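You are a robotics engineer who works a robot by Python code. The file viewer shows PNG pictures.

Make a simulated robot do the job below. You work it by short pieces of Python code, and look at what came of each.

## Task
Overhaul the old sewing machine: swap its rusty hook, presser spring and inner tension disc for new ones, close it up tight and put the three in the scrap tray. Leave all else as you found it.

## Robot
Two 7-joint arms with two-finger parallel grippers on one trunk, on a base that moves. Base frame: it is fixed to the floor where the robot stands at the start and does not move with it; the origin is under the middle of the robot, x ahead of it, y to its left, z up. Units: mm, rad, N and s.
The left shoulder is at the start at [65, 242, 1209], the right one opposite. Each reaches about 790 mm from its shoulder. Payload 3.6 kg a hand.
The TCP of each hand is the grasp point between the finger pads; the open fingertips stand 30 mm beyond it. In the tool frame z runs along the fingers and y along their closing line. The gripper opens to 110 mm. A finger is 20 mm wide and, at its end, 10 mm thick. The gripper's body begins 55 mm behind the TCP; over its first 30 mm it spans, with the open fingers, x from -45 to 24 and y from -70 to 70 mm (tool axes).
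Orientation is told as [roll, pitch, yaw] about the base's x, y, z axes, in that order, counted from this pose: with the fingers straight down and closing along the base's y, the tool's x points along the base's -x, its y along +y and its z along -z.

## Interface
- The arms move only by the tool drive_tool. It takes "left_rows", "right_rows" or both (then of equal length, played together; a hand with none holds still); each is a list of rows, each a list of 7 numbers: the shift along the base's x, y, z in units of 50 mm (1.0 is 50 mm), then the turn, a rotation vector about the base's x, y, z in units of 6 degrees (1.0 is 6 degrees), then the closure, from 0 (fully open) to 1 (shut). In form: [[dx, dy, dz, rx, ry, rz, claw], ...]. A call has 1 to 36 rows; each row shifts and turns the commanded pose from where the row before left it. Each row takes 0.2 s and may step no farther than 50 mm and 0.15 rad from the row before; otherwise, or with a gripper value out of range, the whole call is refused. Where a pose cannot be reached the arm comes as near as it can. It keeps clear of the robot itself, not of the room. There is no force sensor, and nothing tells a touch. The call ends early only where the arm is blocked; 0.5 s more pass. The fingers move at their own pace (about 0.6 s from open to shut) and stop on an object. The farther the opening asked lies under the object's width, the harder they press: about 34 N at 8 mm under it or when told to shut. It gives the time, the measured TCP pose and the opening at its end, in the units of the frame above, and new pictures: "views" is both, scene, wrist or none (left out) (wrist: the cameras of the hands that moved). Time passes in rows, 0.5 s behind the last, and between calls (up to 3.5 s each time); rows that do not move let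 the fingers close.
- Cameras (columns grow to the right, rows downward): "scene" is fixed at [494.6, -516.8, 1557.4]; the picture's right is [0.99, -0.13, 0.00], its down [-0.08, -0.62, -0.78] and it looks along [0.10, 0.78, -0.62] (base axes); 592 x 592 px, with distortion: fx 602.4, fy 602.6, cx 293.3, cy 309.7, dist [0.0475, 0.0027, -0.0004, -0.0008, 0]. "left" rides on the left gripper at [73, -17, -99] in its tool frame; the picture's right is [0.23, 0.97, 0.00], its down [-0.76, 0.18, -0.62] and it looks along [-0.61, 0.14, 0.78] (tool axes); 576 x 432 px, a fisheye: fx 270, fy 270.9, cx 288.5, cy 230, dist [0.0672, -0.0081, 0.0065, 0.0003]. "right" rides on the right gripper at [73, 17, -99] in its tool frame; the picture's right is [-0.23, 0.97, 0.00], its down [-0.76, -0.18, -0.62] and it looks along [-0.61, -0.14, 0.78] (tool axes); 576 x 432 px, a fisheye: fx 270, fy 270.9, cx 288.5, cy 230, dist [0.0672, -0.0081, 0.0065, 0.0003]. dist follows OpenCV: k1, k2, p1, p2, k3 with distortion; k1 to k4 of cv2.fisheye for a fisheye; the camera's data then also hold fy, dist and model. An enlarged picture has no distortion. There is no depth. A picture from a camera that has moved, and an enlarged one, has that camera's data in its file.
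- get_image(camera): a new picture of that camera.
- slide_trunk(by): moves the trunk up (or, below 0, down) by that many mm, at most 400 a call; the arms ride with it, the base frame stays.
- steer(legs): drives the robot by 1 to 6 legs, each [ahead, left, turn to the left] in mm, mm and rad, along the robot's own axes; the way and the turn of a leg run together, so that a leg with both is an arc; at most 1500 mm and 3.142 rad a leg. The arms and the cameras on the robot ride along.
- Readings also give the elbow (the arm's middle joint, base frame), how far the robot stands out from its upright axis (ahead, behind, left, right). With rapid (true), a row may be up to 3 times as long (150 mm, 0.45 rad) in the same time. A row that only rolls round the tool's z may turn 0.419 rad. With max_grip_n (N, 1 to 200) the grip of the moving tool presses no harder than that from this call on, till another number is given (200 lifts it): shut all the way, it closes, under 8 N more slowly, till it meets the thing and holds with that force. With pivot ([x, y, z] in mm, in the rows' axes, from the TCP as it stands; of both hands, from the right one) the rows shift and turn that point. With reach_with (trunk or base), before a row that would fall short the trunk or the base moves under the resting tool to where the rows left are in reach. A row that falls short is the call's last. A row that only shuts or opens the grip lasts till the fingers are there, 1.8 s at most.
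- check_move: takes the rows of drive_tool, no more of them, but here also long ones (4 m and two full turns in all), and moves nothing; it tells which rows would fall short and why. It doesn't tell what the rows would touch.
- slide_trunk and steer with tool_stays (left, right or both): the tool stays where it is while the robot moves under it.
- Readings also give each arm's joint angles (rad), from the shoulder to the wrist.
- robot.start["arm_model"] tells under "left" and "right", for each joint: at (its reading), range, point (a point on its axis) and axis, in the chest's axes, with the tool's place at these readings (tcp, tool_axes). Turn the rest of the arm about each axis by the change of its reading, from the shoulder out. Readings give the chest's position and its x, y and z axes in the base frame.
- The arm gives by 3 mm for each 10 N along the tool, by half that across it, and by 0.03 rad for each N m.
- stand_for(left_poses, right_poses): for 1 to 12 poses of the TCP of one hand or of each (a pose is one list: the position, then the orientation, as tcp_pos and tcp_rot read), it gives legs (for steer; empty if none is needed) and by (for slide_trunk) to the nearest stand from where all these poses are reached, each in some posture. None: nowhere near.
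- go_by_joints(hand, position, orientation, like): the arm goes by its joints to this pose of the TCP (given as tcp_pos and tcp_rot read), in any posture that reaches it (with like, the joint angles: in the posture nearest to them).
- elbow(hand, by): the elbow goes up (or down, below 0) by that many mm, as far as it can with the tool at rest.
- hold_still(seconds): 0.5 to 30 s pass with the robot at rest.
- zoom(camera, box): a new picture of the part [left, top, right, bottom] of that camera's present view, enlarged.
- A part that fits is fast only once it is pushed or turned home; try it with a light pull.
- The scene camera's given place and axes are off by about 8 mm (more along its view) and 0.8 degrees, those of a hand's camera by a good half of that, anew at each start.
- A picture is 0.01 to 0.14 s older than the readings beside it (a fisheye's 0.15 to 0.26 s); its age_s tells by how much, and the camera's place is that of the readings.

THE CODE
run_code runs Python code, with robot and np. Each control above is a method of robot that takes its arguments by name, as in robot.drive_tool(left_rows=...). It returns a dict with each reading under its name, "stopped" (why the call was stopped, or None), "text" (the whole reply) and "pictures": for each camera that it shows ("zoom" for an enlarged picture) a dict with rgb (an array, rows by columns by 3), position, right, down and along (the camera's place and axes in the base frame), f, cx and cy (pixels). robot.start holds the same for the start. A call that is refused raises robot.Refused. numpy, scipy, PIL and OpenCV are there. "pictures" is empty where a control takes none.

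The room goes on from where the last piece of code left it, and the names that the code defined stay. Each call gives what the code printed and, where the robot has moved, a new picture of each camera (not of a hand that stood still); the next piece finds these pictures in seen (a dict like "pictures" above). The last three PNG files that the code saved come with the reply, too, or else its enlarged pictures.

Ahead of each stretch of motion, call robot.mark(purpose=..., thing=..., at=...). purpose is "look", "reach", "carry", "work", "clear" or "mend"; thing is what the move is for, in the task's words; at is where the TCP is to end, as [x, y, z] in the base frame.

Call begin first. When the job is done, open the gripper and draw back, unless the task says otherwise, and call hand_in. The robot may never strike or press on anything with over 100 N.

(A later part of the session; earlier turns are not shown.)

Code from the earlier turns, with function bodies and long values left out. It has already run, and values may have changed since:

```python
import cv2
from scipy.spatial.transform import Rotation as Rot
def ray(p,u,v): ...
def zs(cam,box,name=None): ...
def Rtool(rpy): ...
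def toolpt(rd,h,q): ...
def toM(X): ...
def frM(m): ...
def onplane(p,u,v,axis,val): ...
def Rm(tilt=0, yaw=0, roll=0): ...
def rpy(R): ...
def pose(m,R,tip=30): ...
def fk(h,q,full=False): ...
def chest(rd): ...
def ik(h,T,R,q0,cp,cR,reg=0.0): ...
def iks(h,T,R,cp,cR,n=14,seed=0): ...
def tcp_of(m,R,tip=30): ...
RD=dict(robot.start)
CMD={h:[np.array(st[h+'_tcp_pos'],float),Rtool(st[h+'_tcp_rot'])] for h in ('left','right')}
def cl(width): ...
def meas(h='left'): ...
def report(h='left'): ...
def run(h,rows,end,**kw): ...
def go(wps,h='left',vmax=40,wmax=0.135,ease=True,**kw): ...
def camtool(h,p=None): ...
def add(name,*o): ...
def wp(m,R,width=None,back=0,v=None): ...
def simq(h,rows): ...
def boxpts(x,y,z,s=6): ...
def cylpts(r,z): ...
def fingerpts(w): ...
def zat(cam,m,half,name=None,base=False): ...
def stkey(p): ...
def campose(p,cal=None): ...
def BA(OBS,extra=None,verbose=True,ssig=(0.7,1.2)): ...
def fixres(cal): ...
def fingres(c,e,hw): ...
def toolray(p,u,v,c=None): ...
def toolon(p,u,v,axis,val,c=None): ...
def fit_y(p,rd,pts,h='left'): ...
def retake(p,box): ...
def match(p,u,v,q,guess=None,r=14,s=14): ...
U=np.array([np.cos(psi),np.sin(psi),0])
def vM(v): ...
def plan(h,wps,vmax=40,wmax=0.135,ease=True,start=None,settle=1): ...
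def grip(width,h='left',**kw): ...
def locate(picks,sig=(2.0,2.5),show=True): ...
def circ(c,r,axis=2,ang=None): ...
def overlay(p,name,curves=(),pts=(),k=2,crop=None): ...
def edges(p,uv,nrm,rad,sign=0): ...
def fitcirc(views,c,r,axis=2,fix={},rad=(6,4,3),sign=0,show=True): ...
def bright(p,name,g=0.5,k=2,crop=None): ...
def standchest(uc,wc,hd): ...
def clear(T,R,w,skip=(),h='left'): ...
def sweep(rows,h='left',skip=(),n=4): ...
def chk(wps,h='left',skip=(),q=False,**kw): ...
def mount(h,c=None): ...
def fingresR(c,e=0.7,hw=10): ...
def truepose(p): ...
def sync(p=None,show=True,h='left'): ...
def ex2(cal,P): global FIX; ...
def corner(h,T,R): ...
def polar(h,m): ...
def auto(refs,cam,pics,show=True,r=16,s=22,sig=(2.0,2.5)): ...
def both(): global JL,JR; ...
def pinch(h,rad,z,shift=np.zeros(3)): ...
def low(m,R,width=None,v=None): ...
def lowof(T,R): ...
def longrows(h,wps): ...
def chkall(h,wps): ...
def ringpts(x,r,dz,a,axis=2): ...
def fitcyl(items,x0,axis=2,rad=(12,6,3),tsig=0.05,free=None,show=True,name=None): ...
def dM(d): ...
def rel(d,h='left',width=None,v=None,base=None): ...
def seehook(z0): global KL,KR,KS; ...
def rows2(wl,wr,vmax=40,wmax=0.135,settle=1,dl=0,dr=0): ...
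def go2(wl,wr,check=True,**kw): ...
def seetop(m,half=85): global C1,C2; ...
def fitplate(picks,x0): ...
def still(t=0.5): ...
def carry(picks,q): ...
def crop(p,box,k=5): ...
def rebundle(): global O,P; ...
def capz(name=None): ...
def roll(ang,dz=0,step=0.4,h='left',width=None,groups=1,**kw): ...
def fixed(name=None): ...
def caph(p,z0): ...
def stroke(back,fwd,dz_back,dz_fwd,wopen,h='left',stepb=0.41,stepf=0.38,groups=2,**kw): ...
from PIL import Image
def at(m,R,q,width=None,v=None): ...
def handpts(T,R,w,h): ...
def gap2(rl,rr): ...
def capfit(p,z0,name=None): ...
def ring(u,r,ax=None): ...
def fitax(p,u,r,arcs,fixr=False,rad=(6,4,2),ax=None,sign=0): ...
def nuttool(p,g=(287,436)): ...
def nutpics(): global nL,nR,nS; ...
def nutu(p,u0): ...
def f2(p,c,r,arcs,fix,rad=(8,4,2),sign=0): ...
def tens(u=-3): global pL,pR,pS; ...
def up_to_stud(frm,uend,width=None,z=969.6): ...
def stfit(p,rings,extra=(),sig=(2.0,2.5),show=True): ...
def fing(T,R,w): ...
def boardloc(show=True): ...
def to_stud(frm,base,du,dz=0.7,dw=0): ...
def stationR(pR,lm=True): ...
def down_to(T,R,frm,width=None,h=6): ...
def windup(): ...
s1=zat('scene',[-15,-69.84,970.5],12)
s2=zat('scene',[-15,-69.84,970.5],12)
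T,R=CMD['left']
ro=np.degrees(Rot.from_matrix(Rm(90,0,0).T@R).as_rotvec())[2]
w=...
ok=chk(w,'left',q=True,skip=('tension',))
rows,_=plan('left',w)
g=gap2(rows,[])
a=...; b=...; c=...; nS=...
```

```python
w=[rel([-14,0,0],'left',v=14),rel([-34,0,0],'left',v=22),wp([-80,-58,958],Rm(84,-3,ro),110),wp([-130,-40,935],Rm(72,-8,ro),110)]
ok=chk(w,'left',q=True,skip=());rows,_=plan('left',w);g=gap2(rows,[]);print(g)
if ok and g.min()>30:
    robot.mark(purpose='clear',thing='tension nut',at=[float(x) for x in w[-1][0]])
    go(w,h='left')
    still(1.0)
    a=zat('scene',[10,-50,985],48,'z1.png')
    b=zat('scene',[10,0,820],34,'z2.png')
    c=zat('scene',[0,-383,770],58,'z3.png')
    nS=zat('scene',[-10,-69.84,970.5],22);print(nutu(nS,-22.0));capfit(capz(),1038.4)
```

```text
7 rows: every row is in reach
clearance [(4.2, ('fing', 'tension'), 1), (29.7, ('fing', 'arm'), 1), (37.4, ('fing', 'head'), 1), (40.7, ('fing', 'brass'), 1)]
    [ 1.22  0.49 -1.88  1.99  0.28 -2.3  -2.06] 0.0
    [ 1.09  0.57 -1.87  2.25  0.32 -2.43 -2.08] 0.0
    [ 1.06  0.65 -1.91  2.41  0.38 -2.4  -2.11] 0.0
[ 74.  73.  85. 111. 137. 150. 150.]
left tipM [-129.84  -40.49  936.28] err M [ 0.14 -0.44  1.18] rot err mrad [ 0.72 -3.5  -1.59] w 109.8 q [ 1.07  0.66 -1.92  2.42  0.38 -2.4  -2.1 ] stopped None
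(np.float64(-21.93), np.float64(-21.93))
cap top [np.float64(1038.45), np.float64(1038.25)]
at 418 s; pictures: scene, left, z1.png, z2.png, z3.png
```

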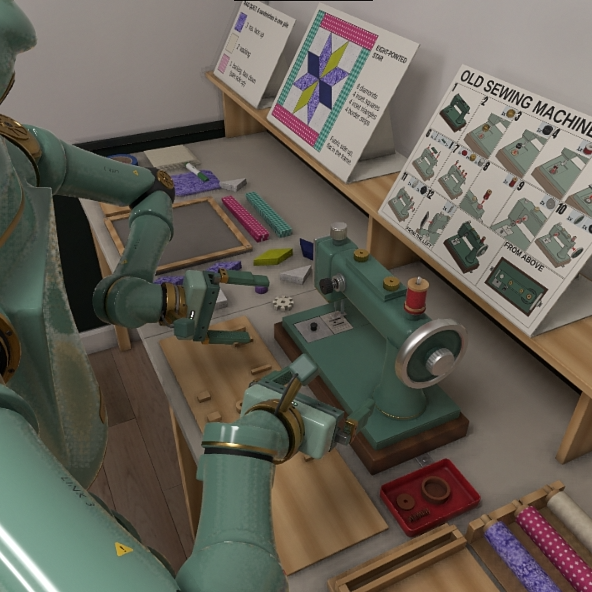

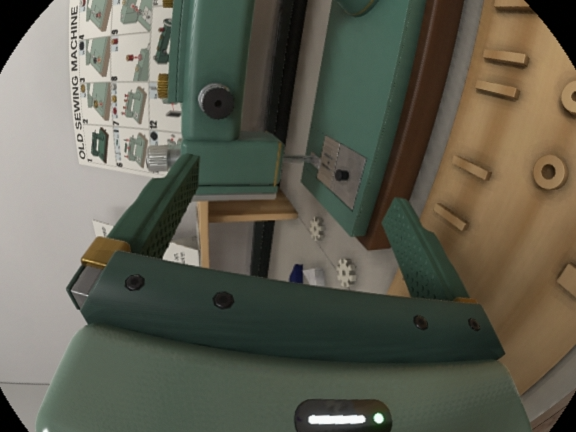

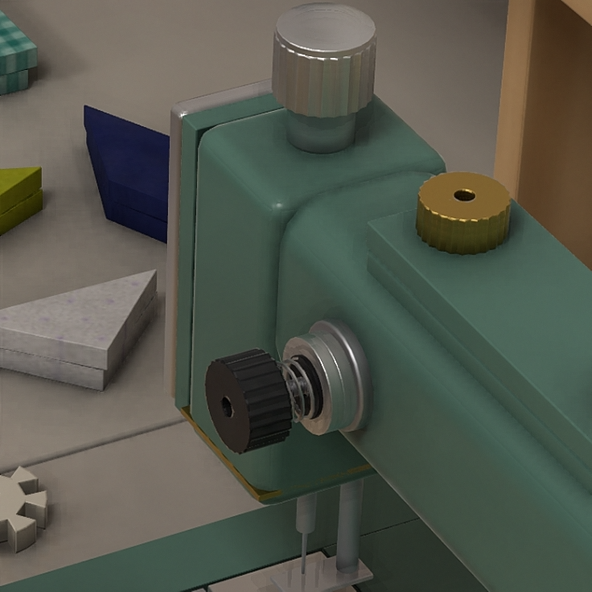

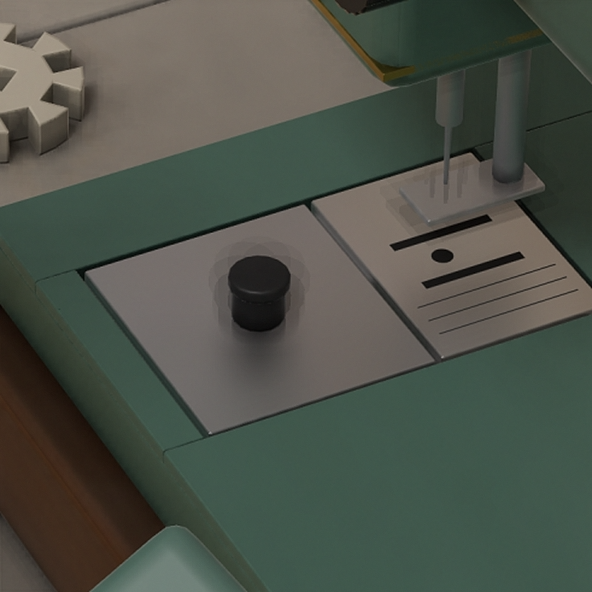

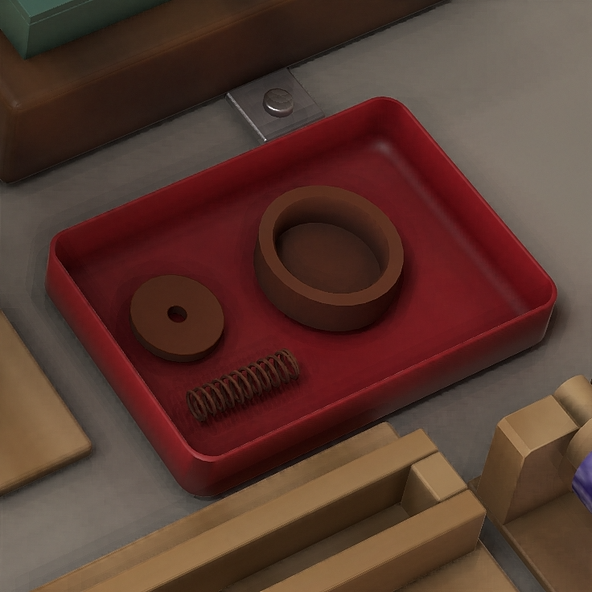

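```python
s0=robot.start['pictures']['scene']['rgb'];s1=robot.get_image(camera='scene')['pictures']['scene']['rgb']
d=np.abs(cv2.GaussianBlur(s0,(3,3),0).astype(int)-cv2.GaussianBlur(s1,(3,3),0).astype(int)).max(2)
Image.fromarray(np.hstack([s0,s1,np.repeat(np.clip(d*4,0,255).astype(np.uint8)[...,None],3,2)])).save('z1.png')
tR=zat('right',[0,-383,770],50,'z2.png')
c=zat('scene',[0,-383,770],55)
for nm,uv,z in [('rim NL',(44,236),780),('rim NR',(202,468),780),('rim FL',(390,88),780),('rim FR',(568,291),780)]: print(nm,onplane(c,*uv,2,z))
pk=zs('left',[300,120,390,215],'z3.png')
print(RD['left_width'], RD['right_width'])
```

```text
rim NL [ -57.42 -340.1   780.  ]
rim NR [ -59.17 -420.8   780.  ]
rim FL [  63.18 -340.78  780.  ]
rim FR [  64.64 -419.74  780.  ]
109.8 109.6
at 418 s; pictures: z1.png, z2.png, z3.png
```

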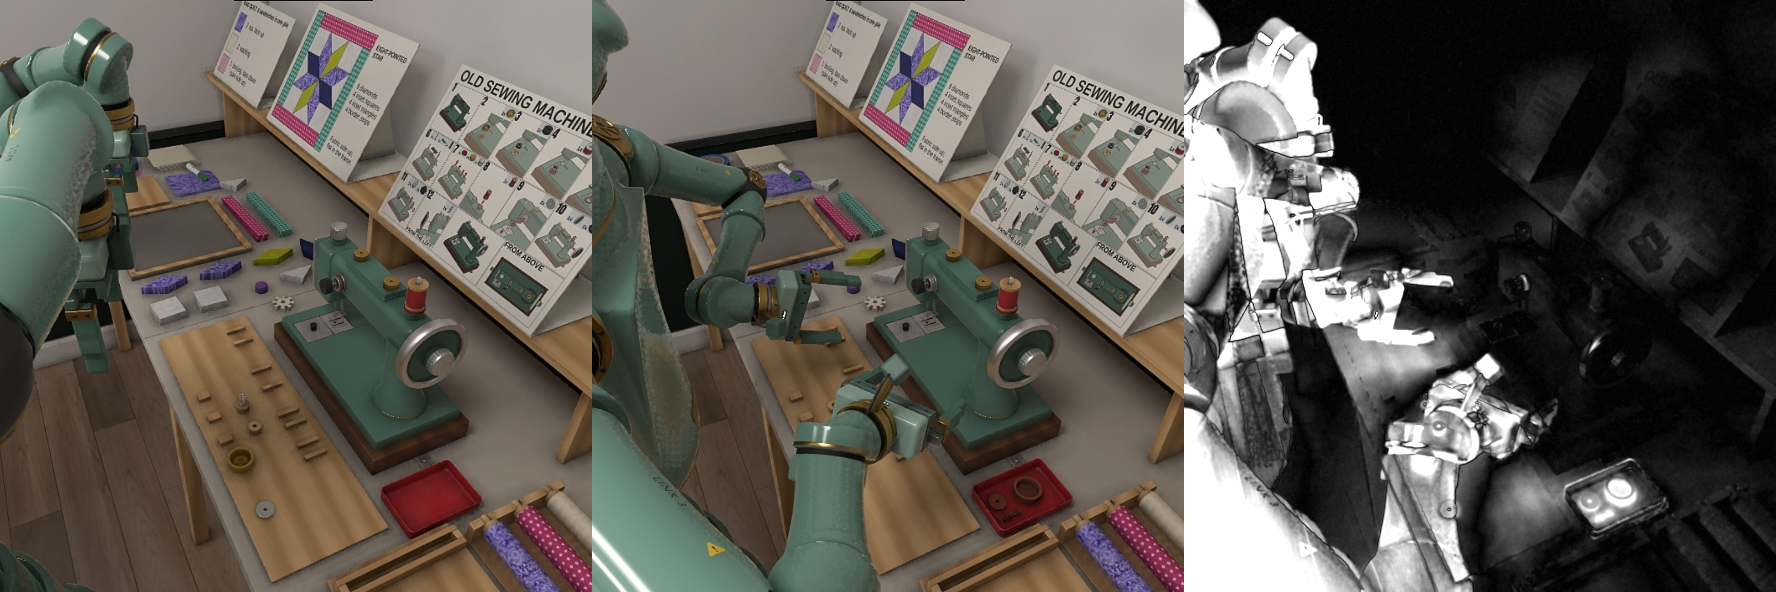

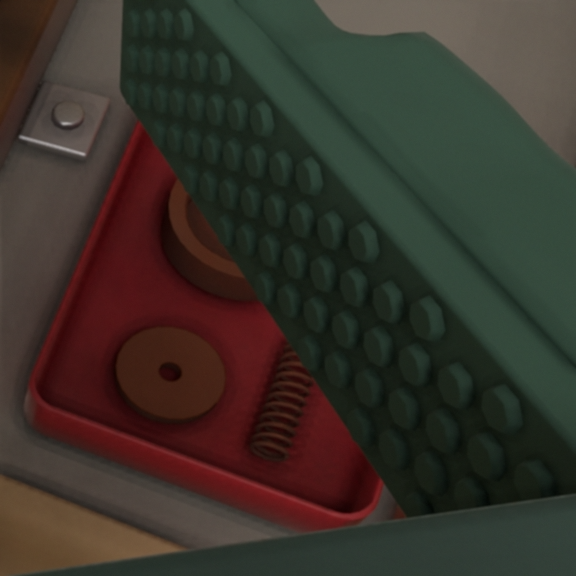

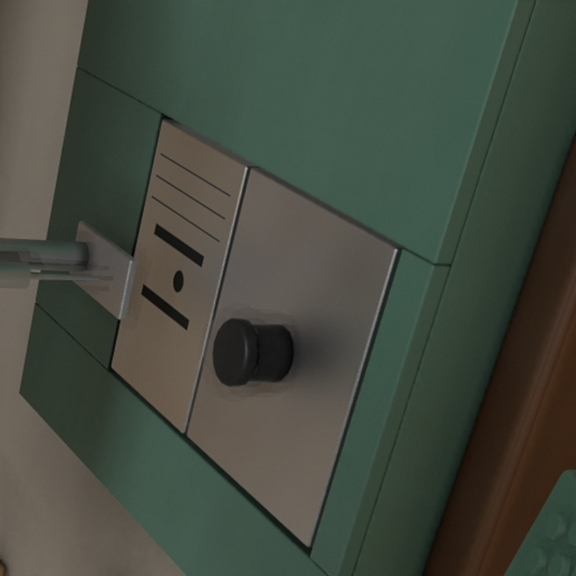

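Request:
hand_in()

```text
Handed in.
```

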